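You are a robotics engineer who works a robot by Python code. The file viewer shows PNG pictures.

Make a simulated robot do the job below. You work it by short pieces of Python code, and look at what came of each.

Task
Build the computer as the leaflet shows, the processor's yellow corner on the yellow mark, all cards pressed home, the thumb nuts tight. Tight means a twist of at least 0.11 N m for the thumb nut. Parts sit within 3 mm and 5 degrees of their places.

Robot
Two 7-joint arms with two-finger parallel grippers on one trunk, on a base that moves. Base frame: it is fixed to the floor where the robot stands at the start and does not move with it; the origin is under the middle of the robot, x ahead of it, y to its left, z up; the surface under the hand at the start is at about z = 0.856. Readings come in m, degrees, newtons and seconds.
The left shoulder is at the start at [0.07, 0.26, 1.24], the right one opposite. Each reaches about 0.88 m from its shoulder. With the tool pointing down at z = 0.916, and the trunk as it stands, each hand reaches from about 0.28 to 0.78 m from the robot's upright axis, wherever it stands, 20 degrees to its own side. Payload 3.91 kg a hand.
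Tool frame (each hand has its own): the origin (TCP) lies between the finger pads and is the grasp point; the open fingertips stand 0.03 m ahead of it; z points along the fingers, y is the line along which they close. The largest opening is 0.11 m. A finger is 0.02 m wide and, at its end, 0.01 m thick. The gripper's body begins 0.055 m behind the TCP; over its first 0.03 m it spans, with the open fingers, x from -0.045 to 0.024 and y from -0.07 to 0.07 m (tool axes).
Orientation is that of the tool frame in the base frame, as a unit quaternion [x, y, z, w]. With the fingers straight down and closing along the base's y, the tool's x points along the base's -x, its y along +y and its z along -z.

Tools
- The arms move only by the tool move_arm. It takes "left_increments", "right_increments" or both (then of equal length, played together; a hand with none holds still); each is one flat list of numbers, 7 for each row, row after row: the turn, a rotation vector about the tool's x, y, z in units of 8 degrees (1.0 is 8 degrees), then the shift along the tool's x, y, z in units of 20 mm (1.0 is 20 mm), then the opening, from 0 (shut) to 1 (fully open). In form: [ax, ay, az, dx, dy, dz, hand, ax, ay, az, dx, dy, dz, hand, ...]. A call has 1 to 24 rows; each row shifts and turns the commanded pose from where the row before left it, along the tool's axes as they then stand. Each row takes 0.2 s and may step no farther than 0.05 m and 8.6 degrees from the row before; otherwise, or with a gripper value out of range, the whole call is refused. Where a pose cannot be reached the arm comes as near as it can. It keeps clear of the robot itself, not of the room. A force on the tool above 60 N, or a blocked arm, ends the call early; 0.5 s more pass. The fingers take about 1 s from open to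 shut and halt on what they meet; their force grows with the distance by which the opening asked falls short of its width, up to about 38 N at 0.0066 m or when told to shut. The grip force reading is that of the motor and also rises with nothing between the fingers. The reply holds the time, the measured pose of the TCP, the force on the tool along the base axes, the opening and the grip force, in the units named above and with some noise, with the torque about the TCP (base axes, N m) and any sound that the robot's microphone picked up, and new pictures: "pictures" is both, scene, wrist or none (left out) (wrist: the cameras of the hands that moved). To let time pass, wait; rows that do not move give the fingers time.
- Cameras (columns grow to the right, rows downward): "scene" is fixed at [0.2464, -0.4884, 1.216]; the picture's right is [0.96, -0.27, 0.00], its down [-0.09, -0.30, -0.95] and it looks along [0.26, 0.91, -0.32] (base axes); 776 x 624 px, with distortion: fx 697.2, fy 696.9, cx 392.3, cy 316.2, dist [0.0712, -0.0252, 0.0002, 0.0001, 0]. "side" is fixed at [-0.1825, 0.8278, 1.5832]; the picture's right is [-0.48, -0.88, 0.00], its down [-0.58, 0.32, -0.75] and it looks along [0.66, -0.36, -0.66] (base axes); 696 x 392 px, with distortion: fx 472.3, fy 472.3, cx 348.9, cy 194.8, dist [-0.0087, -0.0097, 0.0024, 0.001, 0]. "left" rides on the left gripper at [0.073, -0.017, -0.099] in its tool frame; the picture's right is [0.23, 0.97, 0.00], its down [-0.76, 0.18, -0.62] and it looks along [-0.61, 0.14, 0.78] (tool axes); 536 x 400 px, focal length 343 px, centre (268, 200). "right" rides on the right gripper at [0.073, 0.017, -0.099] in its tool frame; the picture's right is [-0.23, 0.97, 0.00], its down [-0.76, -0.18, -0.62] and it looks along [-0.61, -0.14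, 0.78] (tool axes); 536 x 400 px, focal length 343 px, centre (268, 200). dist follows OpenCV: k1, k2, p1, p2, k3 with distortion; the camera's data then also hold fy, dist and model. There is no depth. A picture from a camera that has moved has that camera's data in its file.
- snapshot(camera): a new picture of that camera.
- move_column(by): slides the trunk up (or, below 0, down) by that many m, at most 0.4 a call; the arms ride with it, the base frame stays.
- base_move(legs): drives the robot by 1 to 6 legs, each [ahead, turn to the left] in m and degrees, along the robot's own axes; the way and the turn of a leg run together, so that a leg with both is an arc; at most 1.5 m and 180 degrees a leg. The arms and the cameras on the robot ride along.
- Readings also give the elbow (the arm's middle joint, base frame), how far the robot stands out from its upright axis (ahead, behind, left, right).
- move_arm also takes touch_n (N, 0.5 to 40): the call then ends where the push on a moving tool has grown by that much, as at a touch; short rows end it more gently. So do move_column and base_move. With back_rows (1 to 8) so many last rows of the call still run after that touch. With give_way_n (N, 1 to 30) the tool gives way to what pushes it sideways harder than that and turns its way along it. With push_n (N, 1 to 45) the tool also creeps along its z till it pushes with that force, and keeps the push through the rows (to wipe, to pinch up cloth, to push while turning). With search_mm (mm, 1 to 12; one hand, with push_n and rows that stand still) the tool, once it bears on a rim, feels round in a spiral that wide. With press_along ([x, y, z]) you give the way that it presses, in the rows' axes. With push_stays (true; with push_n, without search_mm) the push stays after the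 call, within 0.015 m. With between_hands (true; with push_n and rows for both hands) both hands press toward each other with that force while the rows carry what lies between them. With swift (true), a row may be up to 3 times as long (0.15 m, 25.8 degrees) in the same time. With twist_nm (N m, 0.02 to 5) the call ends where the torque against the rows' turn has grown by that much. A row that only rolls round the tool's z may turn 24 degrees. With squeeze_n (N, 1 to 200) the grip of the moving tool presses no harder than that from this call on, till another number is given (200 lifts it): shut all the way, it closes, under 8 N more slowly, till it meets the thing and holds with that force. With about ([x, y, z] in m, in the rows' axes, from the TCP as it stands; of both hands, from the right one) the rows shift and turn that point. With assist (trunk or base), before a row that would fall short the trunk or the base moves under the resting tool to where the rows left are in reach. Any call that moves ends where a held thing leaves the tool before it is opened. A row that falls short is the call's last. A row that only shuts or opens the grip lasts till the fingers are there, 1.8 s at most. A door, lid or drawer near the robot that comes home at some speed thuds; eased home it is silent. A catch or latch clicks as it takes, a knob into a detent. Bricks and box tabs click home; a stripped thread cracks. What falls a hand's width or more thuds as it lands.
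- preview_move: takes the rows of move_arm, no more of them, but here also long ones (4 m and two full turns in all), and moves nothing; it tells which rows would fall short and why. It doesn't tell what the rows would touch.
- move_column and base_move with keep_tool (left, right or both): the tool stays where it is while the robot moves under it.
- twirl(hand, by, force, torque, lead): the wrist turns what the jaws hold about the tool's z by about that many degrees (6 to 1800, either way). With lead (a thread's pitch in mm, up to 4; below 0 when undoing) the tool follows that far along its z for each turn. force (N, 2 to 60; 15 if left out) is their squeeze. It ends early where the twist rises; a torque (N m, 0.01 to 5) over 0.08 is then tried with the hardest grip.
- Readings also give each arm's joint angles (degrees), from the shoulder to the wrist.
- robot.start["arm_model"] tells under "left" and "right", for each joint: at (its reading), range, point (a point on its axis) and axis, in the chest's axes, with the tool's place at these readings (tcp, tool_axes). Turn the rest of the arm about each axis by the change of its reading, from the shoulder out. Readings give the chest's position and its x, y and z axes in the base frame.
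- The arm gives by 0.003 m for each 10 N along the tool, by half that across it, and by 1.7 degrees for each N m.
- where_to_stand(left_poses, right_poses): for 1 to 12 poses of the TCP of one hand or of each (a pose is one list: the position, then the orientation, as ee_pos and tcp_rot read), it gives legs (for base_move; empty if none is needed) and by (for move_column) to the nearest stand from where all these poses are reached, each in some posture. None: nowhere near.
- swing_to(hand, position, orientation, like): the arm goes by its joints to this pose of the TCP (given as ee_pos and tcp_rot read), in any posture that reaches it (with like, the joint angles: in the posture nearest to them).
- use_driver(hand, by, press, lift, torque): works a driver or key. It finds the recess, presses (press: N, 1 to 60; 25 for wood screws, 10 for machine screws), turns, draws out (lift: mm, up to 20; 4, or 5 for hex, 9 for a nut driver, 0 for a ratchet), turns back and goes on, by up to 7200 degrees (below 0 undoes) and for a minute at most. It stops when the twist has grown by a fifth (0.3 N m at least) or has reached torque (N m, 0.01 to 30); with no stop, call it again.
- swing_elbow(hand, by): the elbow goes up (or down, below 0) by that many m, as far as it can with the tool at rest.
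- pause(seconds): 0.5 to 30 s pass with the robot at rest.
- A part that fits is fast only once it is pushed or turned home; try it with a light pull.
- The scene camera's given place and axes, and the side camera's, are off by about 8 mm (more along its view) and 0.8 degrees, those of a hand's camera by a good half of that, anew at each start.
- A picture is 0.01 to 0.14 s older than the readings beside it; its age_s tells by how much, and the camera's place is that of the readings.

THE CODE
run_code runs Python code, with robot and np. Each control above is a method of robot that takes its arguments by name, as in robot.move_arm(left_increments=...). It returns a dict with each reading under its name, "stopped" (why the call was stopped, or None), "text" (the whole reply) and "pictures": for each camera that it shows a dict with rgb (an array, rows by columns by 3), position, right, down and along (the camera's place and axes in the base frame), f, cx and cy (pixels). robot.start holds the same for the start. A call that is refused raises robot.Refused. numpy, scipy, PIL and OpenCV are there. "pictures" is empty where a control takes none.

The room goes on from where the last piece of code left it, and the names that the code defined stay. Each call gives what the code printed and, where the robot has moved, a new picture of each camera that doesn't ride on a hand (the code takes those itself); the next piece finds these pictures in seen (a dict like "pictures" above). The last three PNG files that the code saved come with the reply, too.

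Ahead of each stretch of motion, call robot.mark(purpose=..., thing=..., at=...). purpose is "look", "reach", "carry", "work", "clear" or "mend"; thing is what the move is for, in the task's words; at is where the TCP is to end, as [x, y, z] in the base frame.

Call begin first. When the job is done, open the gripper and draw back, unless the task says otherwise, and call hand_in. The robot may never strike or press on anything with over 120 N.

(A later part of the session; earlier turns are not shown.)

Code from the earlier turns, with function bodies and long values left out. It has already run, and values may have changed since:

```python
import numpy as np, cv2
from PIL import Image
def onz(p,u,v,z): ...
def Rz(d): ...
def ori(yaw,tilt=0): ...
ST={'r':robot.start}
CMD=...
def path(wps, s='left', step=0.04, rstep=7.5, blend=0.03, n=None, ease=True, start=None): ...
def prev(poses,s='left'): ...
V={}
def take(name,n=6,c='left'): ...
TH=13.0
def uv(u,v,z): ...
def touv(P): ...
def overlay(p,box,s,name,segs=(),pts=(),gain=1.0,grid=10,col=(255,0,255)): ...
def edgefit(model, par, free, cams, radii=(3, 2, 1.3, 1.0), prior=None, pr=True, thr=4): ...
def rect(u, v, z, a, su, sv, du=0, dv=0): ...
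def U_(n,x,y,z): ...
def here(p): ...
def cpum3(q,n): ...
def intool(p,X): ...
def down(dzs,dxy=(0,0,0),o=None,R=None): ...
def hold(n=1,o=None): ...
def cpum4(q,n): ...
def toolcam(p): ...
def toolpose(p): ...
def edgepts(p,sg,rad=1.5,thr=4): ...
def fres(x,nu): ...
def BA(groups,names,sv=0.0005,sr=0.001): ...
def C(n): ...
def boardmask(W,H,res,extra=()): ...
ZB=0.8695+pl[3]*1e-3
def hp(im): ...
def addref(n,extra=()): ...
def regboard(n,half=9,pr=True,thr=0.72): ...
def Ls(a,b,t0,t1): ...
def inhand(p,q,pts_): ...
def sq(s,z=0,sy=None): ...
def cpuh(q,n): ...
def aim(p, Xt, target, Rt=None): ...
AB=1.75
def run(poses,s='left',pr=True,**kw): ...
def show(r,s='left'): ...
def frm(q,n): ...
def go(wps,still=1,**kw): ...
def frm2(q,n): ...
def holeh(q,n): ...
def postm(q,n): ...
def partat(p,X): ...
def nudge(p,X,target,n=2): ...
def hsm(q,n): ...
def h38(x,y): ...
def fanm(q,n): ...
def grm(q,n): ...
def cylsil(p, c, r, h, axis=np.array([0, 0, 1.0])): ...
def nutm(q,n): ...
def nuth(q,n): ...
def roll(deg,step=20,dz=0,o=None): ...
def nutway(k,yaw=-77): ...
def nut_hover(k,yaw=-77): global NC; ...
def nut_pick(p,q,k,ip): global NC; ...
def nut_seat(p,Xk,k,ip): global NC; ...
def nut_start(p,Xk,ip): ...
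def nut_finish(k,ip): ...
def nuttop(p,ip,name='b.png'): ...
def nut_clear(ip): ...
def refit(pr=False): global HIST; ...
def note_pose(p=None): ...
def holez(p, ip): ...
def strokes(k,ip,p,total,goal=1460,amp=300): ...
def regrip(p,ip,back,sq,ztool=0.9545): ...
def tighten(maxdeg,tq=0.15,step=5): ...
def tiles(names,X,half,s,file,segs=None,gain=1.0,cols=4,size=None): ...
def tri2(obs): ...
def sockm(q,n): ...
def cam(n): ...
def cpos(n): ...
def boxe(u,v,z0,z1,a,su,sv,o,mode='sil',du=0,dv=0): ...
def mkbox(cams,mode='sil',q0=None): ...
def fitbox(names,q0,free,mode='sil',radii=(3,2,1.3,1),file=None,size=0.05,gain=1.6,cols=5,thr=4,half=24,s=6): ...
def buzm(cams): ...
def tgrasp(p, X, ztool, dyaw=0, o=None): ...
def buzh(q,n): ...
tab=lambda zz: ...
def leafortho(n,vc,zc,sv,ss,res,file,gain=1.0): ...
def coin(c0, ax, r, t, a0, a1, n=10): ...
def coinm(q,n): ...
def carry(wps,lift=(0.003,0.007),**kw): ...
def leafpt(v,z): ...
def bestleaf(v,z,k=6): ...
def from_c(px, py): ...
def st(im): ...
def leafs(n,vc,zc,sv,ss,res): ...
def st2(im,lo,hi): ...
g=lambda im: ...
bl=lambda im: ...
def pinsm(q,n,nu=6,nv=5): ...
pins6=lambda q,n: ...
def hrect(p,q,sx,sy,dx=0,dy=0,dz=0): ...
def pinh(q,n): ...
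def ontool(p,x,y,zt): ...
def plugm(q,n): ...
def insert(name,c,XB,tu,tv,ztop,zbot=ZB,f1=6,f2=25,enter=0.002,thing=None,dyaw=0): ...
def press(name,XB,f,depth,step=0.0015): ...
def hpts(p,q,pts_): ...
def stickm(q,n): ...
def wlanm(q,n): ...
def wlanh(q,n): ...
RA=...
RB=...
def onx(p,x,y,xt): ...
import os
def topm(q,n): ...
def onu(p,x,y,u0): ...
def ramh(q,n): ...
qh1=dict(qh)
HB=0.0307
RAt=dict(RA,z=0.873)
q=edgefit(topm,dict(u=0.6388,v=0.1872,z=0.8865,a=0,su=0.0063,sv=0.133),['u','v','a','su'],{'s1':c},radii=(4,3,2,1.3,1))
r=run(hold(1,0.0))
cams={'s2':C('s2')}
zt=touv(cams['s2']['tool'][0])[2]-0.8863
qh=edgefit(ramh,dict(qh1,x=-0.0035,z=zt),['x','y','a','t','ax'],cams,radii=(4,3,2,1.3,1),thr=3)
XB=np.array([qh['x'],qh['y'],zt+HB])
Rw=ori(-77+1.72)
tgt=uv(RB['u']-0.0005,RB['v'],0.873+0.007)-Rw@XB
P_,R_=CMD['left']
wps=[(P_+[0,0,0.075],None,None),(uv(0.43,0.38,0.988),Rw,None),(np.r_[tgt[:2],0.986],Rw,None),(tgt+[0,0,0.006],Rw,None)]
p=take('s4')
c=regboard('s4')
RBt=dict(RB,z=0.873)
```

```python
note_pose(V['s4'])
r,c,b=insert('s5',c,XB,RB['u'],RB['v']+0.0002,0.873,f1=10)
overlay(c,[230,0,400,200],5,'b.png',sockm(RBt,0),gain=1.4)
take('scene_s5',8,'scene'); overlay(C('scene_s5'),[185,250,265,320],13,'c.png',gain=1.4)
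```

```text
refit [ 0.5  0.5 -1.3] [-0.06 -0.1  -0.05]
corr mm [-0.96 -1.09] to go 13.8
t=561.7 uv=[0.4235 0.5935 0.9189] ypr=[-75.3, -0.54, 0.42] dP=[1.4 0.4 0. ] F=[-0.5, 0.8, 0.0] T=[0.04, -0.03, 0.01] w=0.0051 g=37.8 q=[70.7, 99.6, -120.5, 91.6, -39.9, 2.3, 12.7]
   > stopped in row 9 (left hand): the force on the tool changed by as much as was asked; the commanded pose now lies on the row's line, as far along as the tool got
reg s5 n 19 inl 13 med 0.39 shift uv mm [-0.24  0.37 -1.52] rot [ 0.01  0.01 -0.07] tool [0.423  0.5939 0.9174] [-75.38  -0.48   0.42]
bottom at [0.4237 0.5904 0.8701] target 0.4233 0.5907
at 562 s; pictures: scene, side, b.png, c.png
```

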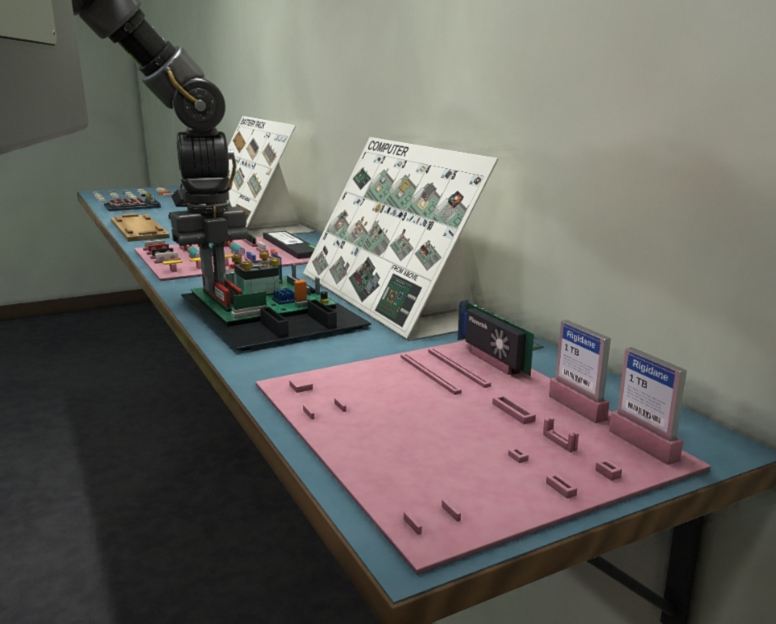

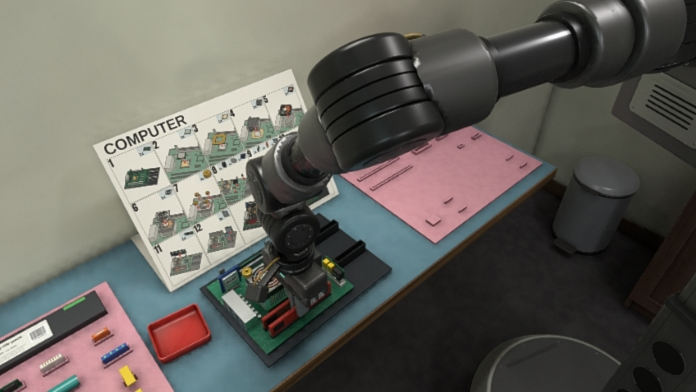

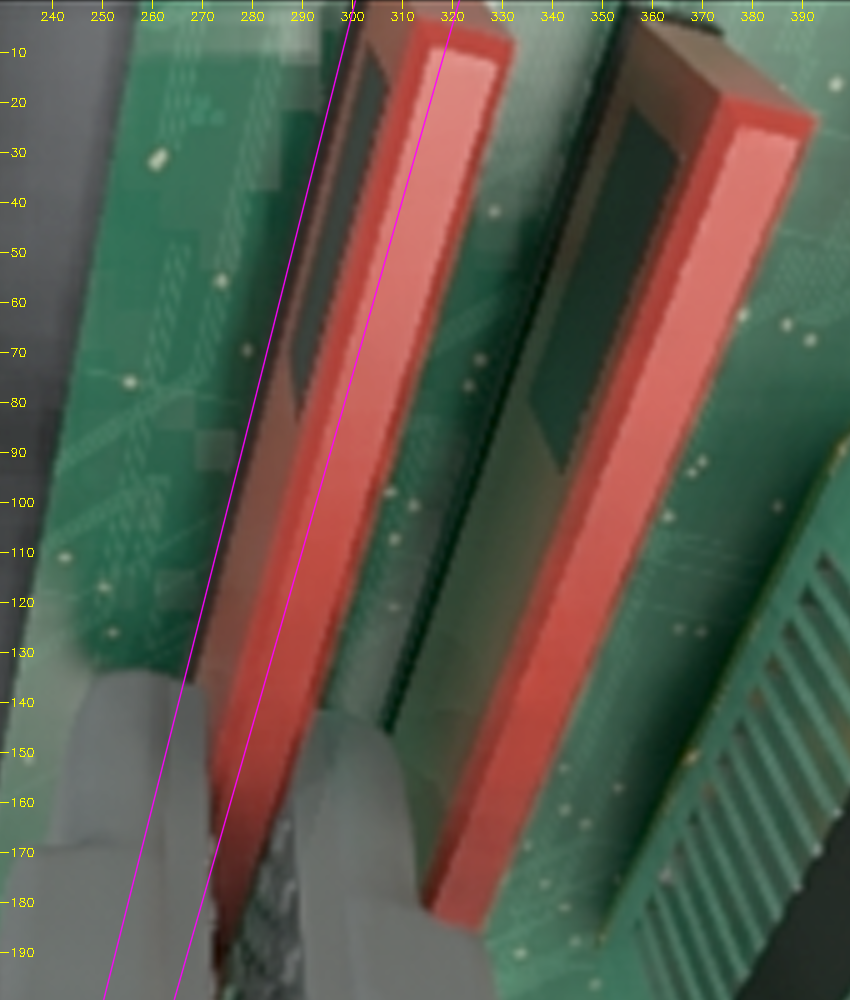

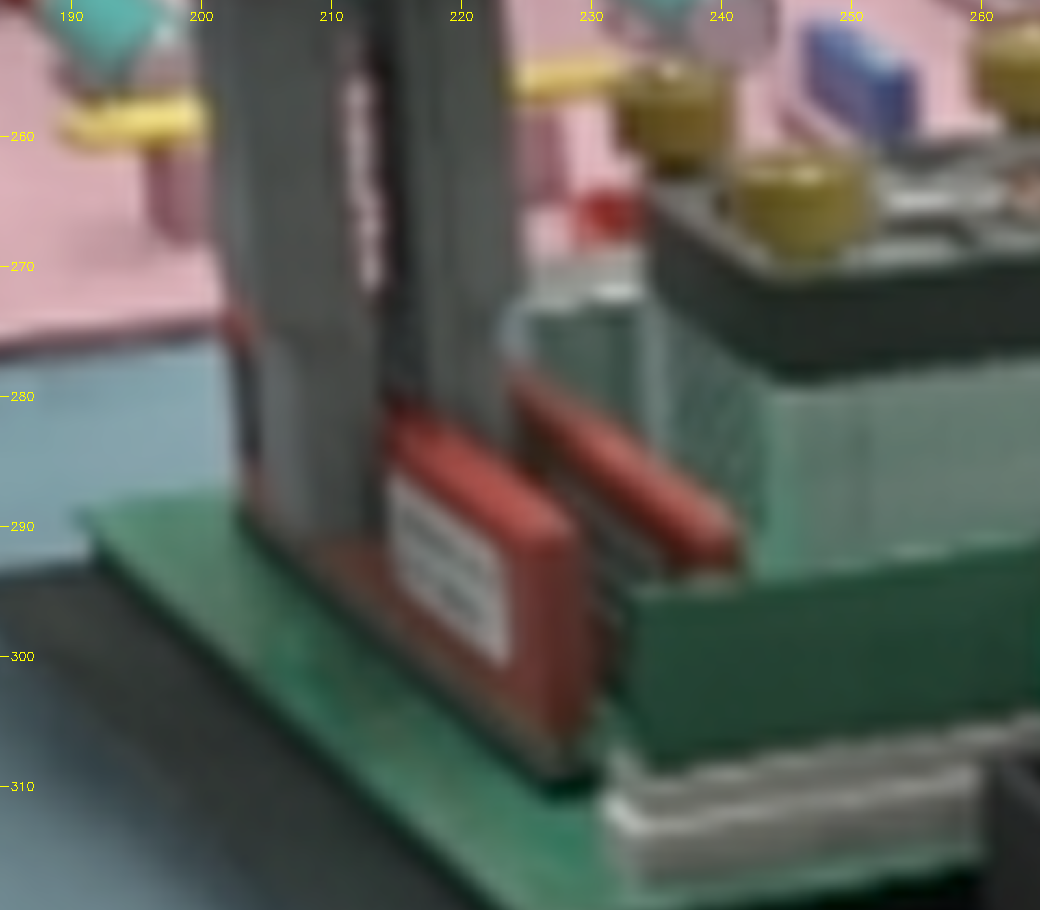

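```python
cams={'s5':c}
qs=edgefit(ramh,qh,['x','y','ay'],cams,radii=(2,1.3,1),thr=3)
print('B near',U_('s5',313,2.3,0.899),U_('s5',332.7,8,0.899),'A near',U_('s5',374.3,18.3,0.8983),U_('s5',393.3,23.3,0.8983))
for n in ['s4']:
    print('A near in s4',U_(n,363,13.5,0.8983),U_(n,379,18,0.8983))
print('slot ends',touv(rect(RB['u'],RB['v'],0.873,1.7,0,0.1325)[2]),touv(rect(RA['u'],RA['v'],0.873,1.7,0,0.1325)[2]))
take('side_s5',8,'side')
overlay(C('side_s5'),[250,285,335,350],13,'a.png',gain=1.4)
S_=C('scene_s5')
def ramtop(q): 
    t=rect(q['u'],q['v'],0.8988,1.7,0.0063,0.132); return [t]
overlay(S_,[195,262,250,317],19,'c.png',ramtop(RA)+ramtop(RB),gain=1.5)
print(ST['r']['text'])
```

```text
{'x': -0.0029, 'y': -0.0, 'ay': 1.48} n 170 med 0.26
B near [0.4184 0.6567 0.899 ] [0.4247 0.6568 0.899 ] A near [0.4384 0.6573 0.8983] [0.4448 0.6575 0.8983]
A near in s4 [0.4387 0.6574 0.8983] [0.4446 0.6575 0.8983]
slot ends [0.421352   0.65667978 0.873     ] [0.44140353 0.65725268 0.873     ]
time_s: 561.7
left_ee_pos: [0.2791, 0.6735, 0.9189]
left_tcp_rot: [0.611, 0.792, 0.0, 0.006]
left_wrist_force: [-0.5, 0.8, 0.0]
left_torque: [0.04, -0.03, 0.01]
left_gripper_width: 0.0051
left_grasp_force: 37.8
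left_joint angles: [70.7, 99.6, -120.5, 91.6, -39.9, 2.3, 12.7]
left_elbow: [0.1289, 0.628, 1.3617]
right_ee_pos: [0.5309, -0.2906, 1.2589]
right_tcp_rot: [0.26, 0.966, 0.001, 0.001]
right_wrist_force: [0.8, -0.7, 0.5]
right_torque: [0.02, 0.0, 0.01]
right_gripper_width: 0.1101
right_grasp_force: 0.1
right_joint angles: [134.4, 22.7, -134.4, 103.0, -57.4, 34.0, -171.8]
right_elbow: [0.3283, -0.4204, 1.598]
left joints allow a turn about the tool's z of: [190.0, -160.0]
trunk travel left (down, up): [-0.874, 0.066]
robot x, y, heading: [0.0304, 0.0028, -5.9]
stands out: [0.578, 0.284, 0.787, 0.463]
chest position: [0.0315, -0.0019, 1.3638]
chest axes: [[0.9945, -0.1047, 0.0], [0.1047, 0.9945, -0.0002], [0.0001, 0.0002, 1.0]]
stopped in row 9 (left hand): the force on the tool changed by as much as was asked; the commanded pose now lies on the row's line, as far along as the tool got
at 562 s; pictures: a.png, c.png
```

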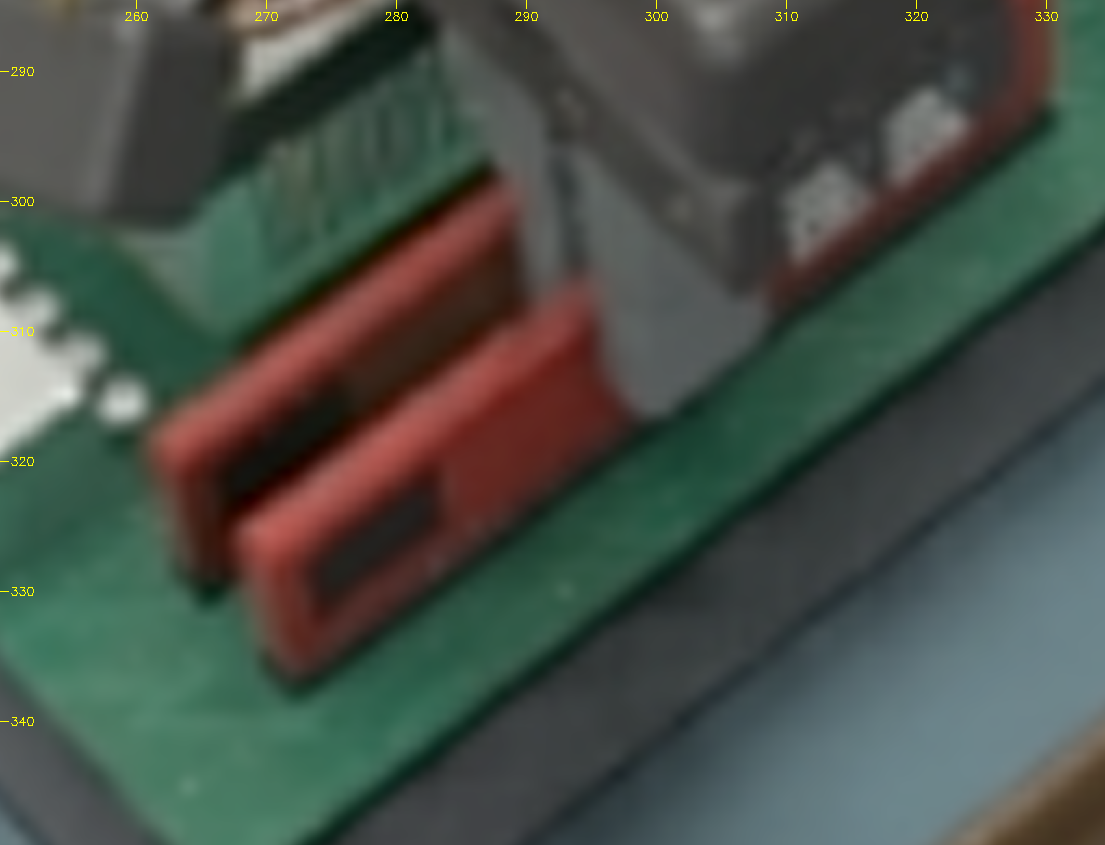

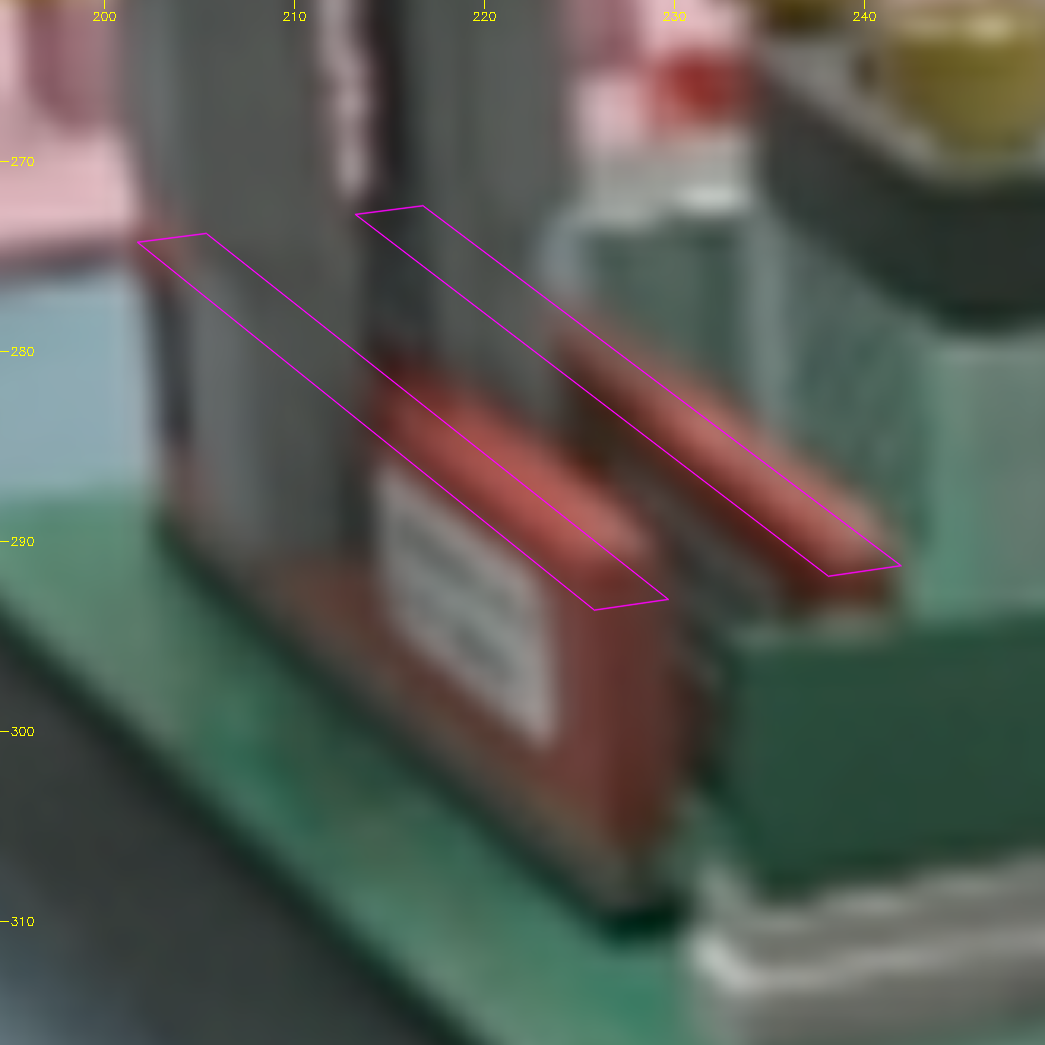

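```python
robot.mark(purpose="work",thing="second memory stick",at=uv(RB['u'],RB['v']+0.003,0.916).tolist())
r=run(down([0.0005,0.001]+[0.0015]*6,dxy=uv(-0.0002,0.0006,0)),touch_n=20)
p=take('s6'); c=regboard('s6'); print('bottom at',partat(c,XB).round(4))
take('scene_s6',8,'scene'); overlay(C('scene_s6'),[195,262,250,317],19,'c.png',ramtop(RA)+ramtop(RB),gain=1.5)
```

```text
t=564.1 uv=[0.4241 0.5937 0.916 ] ypr=[-75.3, 0.21, 0.27] dP=[2.3 0.1 0. ] F=[2.8, 1.7, 2.4] T=[0.0, -0.02, -0.02] w=0.0051 g=37.3 q=[70.1, 99.1, -120.5, 91.6, -39.7, 1.5, 13.3]
   > heard: snap
   > stopped in row 8 (left hand): the force on the tool changed by as much as was asked; the commanded pose now lies on the row's line, as far along as the tool got
reg s6 n 18 inl 14 med 0.33 shift uv mm [-1.41 -0.13 -0.79] rot [ 0.    0.01 -0.04] tool [0.4232 0.5937 0.9153] [-75.3    0.32   0.23]
bottom at [0.4237 0.5908 0.868 ]
at 564 s; pictures: scene, side, c.png
```

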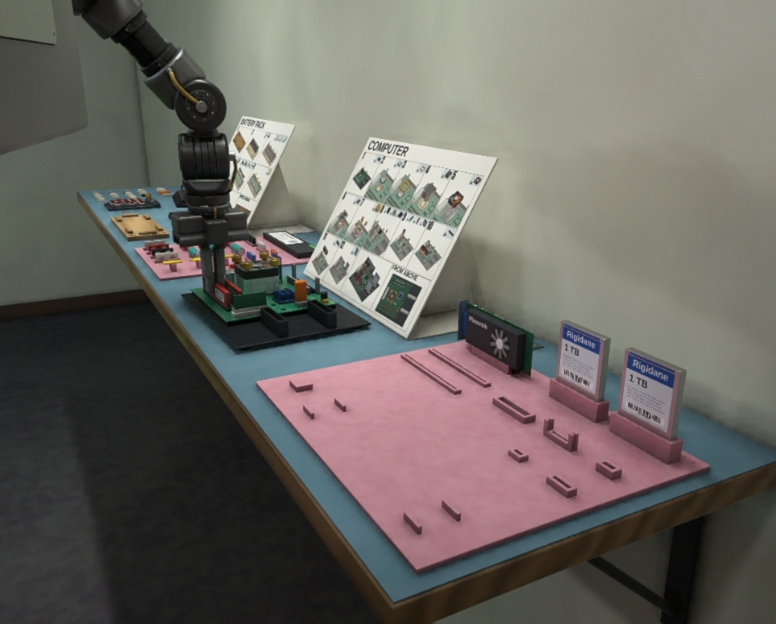

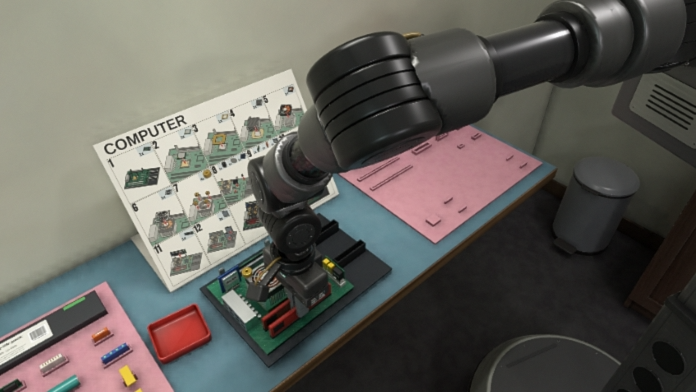

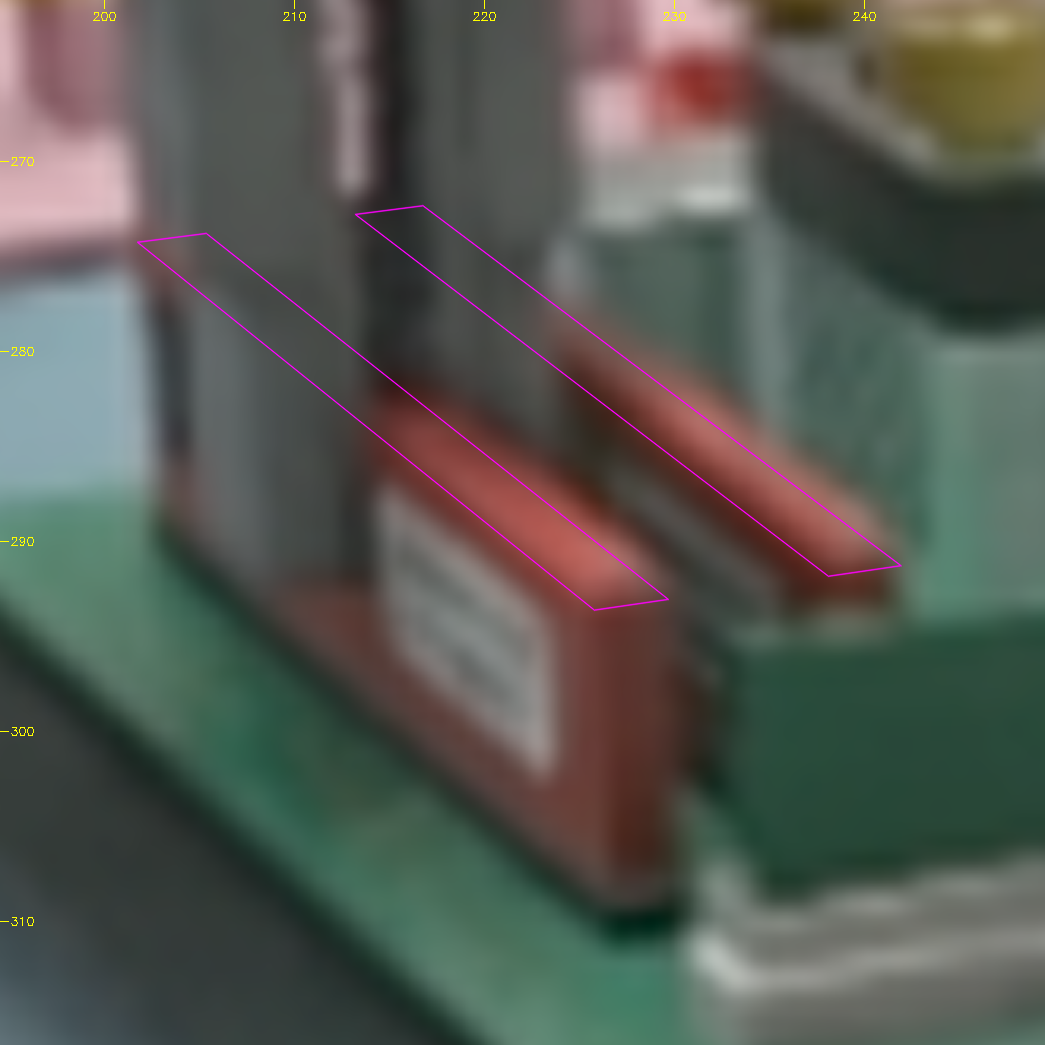

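```python
tiles(['b1','f3','h3','L0','kD8','w4','c3','t3','kC3','k3','kC8','k8'],uv(0.582,0.60,0.878),45,4,'a.png',cols=4,gain=1.5,size=0.16)
overlay(C('scene_s6'),[450,290,550,390],11,'b.png',gain=1.7)
overlay(C('s2'),[330,0,536,330],4,'c.png',gain=1.7,grid=20)
```

```text
at 564 s; pictures: a.png, b.png, c.png
```

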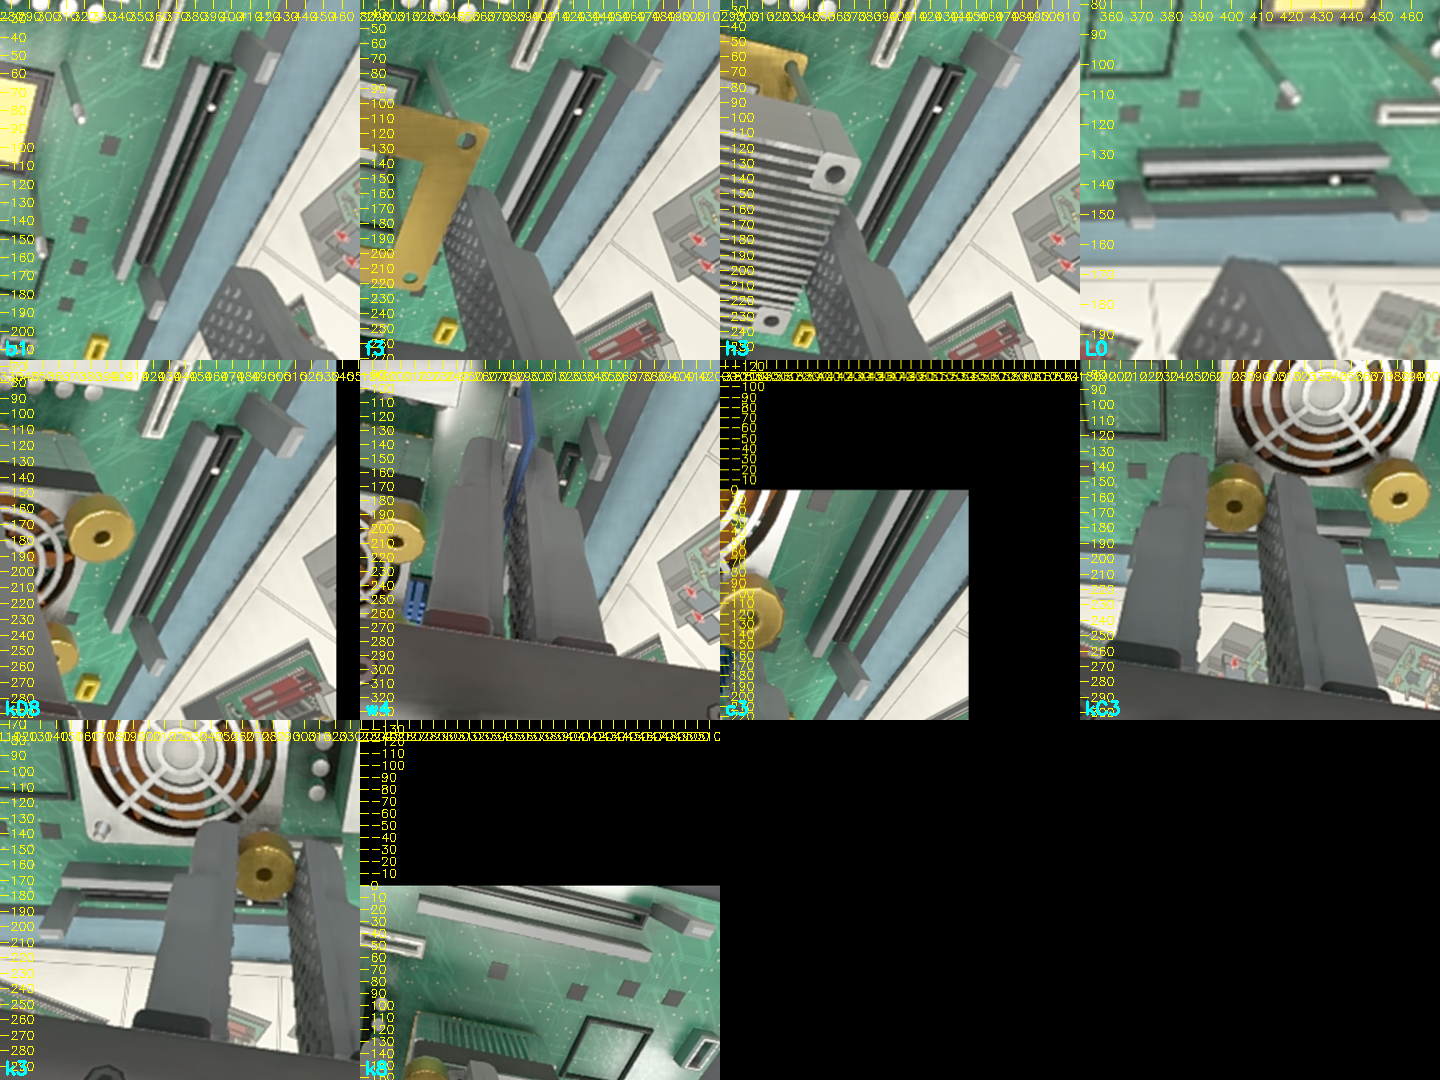

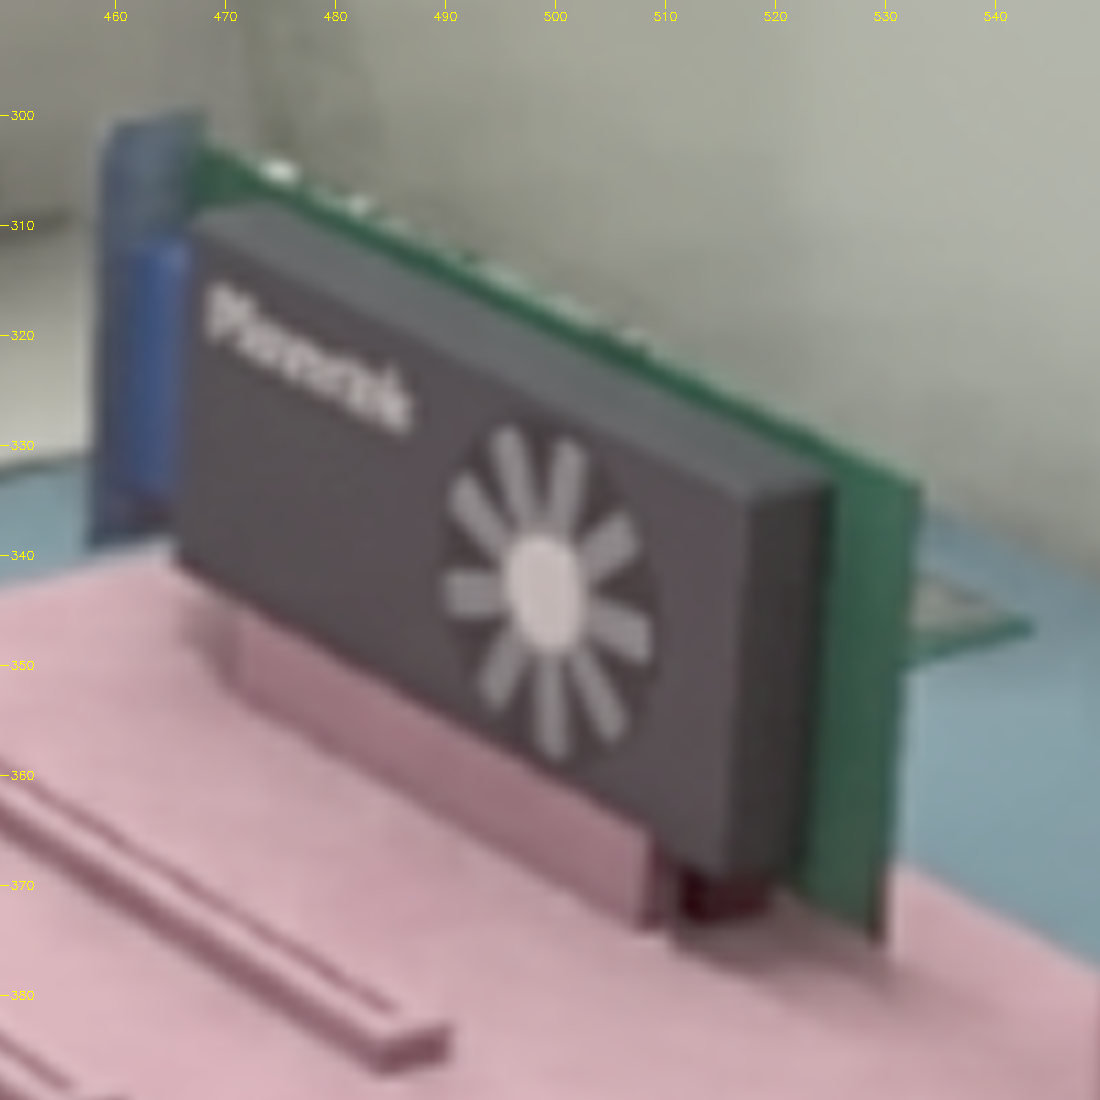

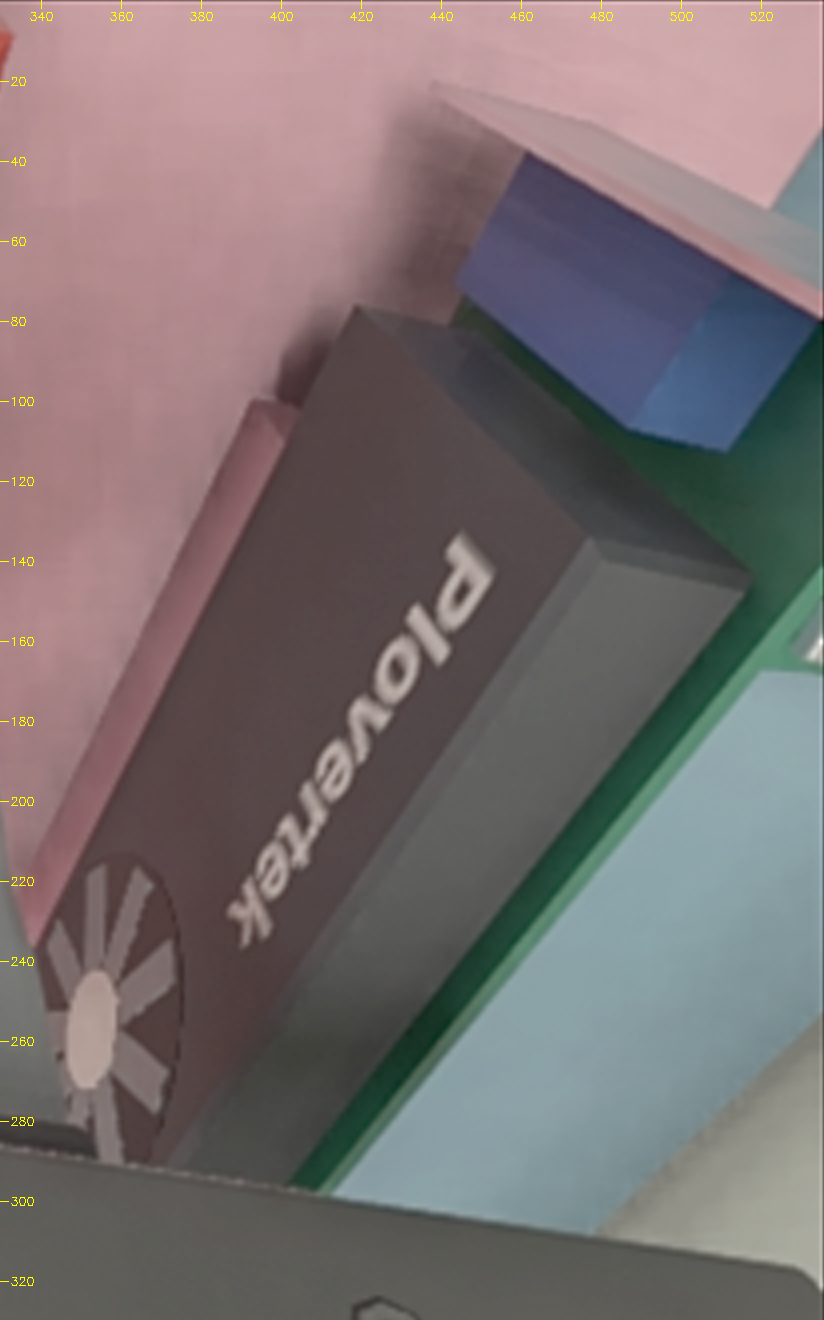

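```python
G={}
G['sh tlf']=tri2([('s1',446,92),('s2',477.5,134),('scene_s6',467,309.7)])
G['sh blf']=tri2([('s1',402,53.5),('s2',418.5,76),('r1',484,81),('scene_s6',465.3,341)])
G['sh brf']=tri2([('r1',380.5,245),('r2',394,281),('scene_s6',515,369.3)])
G['pcb tl']=tri2([('s1',522,54.5),('scene_s6',468,302.5)])
G['pcb br']=tri2([('v1',467.5,31),('scene_s6',529,375.5)])
G['br tf']=tri2([('s1',485,42),('scene_s6',459.3,301)])
G['br bf']=tri2([('s1',418,8),('s2',437,20),('scene_s6',457.5,339.5)])
print('shroud back',onz(C('s2'),517.5,145,G['sh tlf'][2])@Rz(TH),'pcb tr',onu(C('scene_s6'),533,333.7,G['pcb tl'][0]))
a=overlay(C('b1'),[330,25,440,200],6,'t.png',gain=1.6); b=overlay(C('kD8'),[390,85,520,270],6,'t.png',gain=1.6); os.remove('t.png')
Image.fromarray(np.hstack([a,b[:a.shape[0]]])).save('a.png')
a=overlay(C('k8'),[255,0,536,75],5,'b.png',gain=1.6)
overlay(C('L0'),[350,115,480,165],10,'c.png',gain=1.6)
```

```text
[0.6864 0.236  0.9161] [('s1', [-1.9, -0.2]), ('s2', [0.3, -1.5]), ('scene_s6', [0.4, -0.3])]
[0.6859 0.2357 0.8689] [('s1', [-1.1, -0.9]), ('s2', [-0.2, -0.4]), ('r1', [-0.5, -0.4]), ('scene_s6', [0.7, -0.3])]
[0.6851 0.1216 0.8686] [('r1', [-0.6, -0.5]), ('r2', [-0.8, -1.0]), ('scene_s6', [0.6, -0.7])]
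[0.7001 0.2533 0.92  ] [('s1', [-2.6, -2.1]), ('scene_s6', [0.6, -0.4])]
[0.6981 0.1087 0.8618] [('v1', [-1.3, -1.4]), ('scene_s6', [0.6, -0.3])]
[0.685  0.2542 0.9238] [('s1', [-1.2, -1.1]), ('scene_s6', [0.3, -0.2])]
[0.6851 0.2542 0.865 ] [('s1', [-1.9, -3.0]), ('s2', [0.3, 1.4]), ('scene_s6', [0.6, -0.2])]
shroud back [0.69980311 0.2349512  0.91605529] pcb tr [0.7001 0.1104 0.9181]
at 564 s; pictures: a.png, b.png, c.png
```

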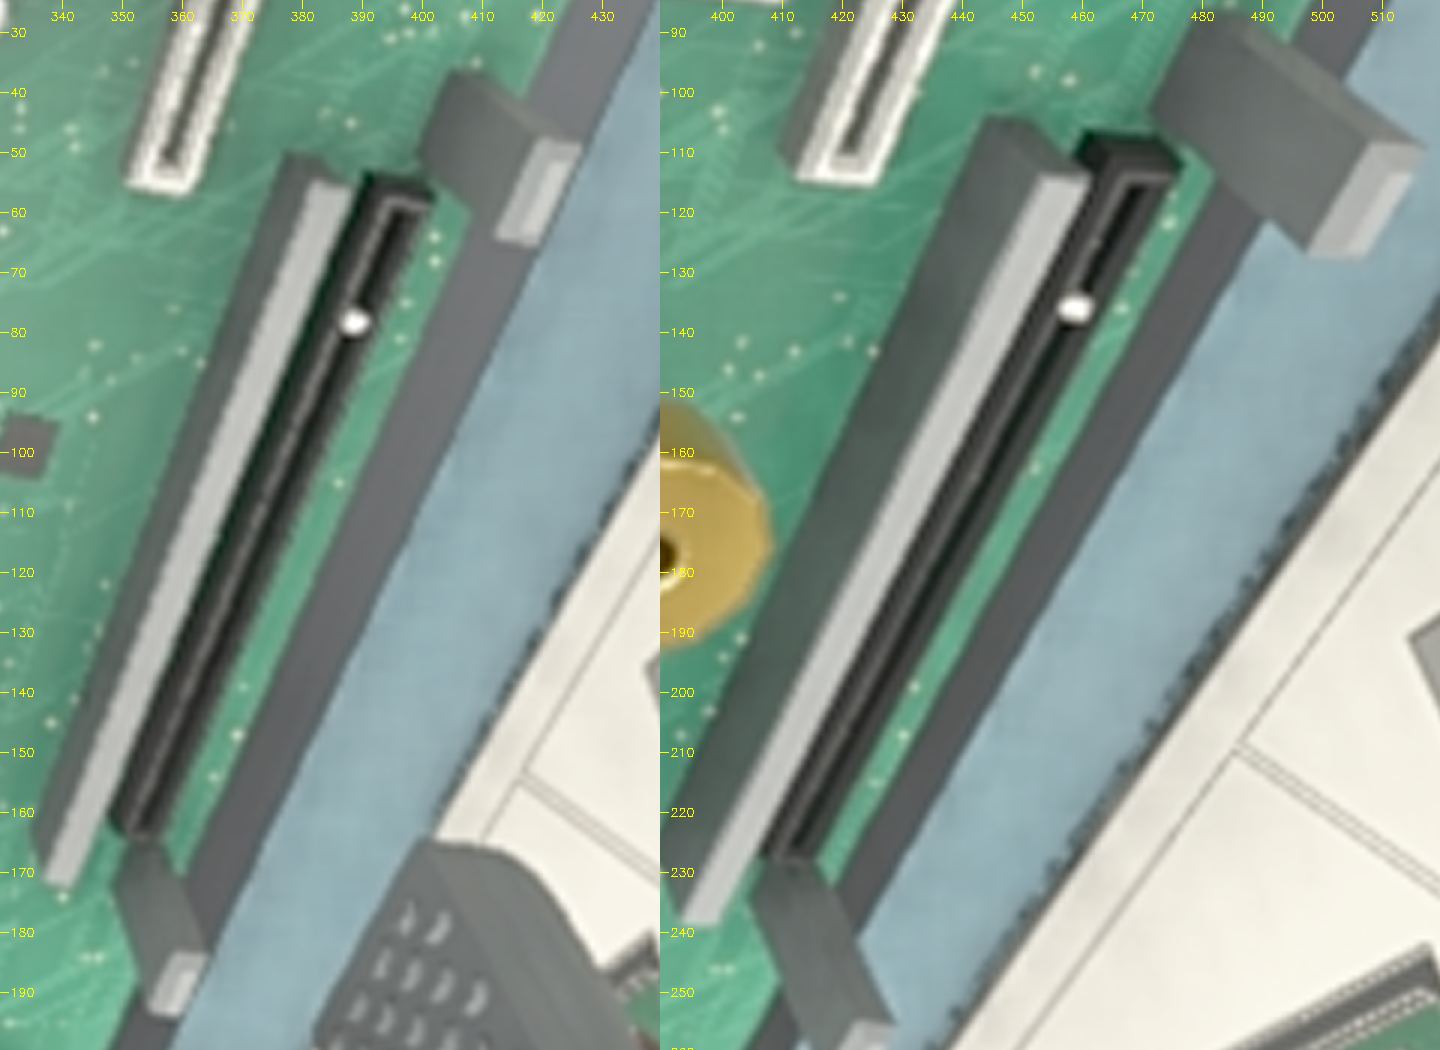

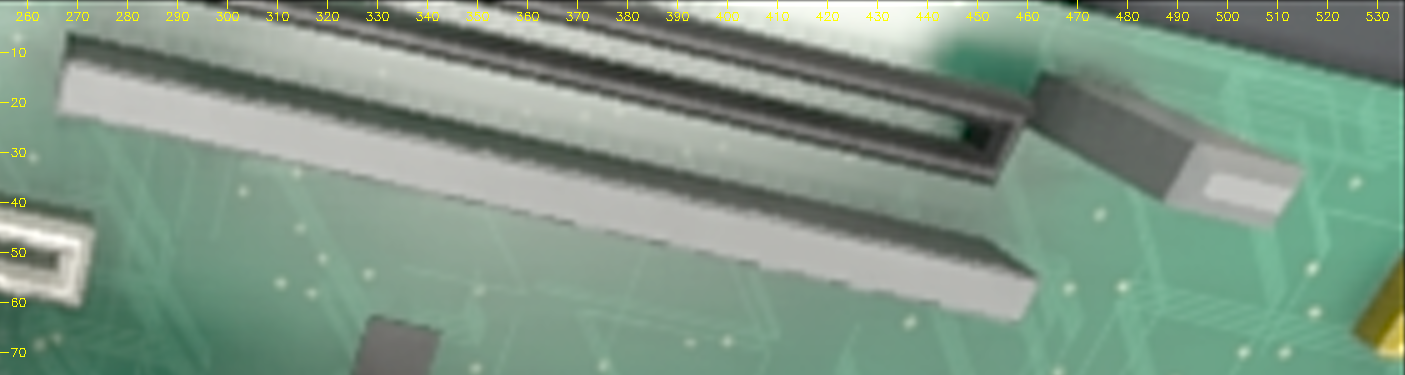

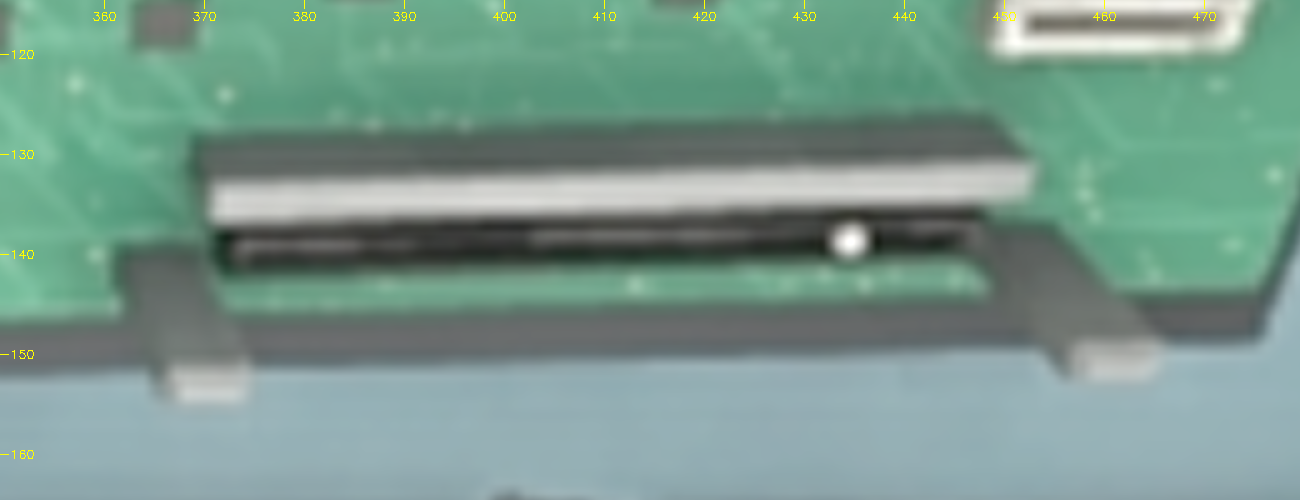

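```python
key=tri2([('b1',388.7,78.3),('kD8',458.8,136),('L0',434.5,138.7),('w4',315,167)])
e1=tri2([('b1',402,57),('kD8',476.7,111.5)]); e2=tri2([('b1',356.5,165),('kD8',415.5,228.5),('k8',460,20.5)])
SP=fitbox(['b1','kD8','k8','f3','c3'],dict(u=0.584,v=0.601,z0=ZB,z=0.874,a=AB,su=0.0073,sv=0.091),['u','v','z','su','sv'],radii=(3,2,1.3,1),file='a.png',size=0.11,gain=1.6,cols=3,half=60,s=4)
BAR=fitbox(['b1','kD8','k8','f3','c3','L0'],dict(u=0.573,v=0.601,z0=ZB,z=0.881,a=AB,su=0.004,sv=0.091),['u','v','z','su','sv'],radii=(3,2,1.3,1))
print('post L top',tri2([('b1',419.5,56.5),('kD8',507,118),('L0',461,150.7)]),'post R top',tri2([('b1',359,188.5),('L0',370.5,153),('k8',504,37.5)]))
PL=fitbox(['b1','kD8','w4','L0'],dict(u=0.586,v=0.652,z0=ZB,z=0.896,a=AB,su=0.004,sv=0.010),['u','v','z','su','sv'],radii=(3,2,1.3,1),file='b.png',size=0.05,gain=1.6,cols=4,half=40,s=4)
PR=fitbox(['b1','z3','c3','k8','L0'],dict(u=0.589,v=0.549,z0=ZB,z=0.896,a=AB,su=0.004,sv=0.010),['u','v','z','su','sv'],radii=(3,2,1.3,1),file='c.png',size=0.05,gain=1.6,cols=5,half=36,s=4)
```

```text
[0.5821 0.6298 0.8751] [('b1', [-0.1, 0.1]), ('kD8', [0.0, -0.1]), ('L0', [-0.0, 0.1]), ('w4', [-0.2, -0.2])]
[0.5847 0.6453 0.875 ] [('b1', [-0.0, 0.0]), ('kD8', [0.1, -0.0])]
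[0.5877 0.5561 0.8747] [('b1', [-0.0, -0.1]), ('kD8', [0.2, -0.3]), ('k8', [0.6, 0.4])]
{'u': 0.5839, 'v': 0.6003, 'z': 0.8742, 'su': 0.0054, 'sv': 0.0898} n 644 med 0.26
{'u': 0.5718, 'v': 0.6013, 'z': 0.8817, 'su': 0.0043, 'sv': 0.089} n 820 med 0.13
[0.585  0.6525 0.8982] [('b1', [-0.3, 0.1]), ('kD8', [0.3, -0.1]), ('L0', [-0.0, 0.1])]
[0.588  0.5485 0.8987] [('b1', [0.1, 0.5]), ('L0', [-0.2, 0.1]), ('k8', [-1.9, 0.2])]
post L top [0.58501574 0.65249379 0.8981816 ] post R top [0.58795444 0.54847443 0.89865416]
{'u': 0.5851, 'v': 0.6524, 'z': 0.8984, 'su': 0.0046, 'sv': 0.01} n 142 med 0.14
{'u': 0.5881, 'v': 0.5486, 'z': 0.8981, 'su': 0.0048, 'sv': 0.01} n 206 med 0.13
at 564 s; pictures: a.png, b.png, c.png
```

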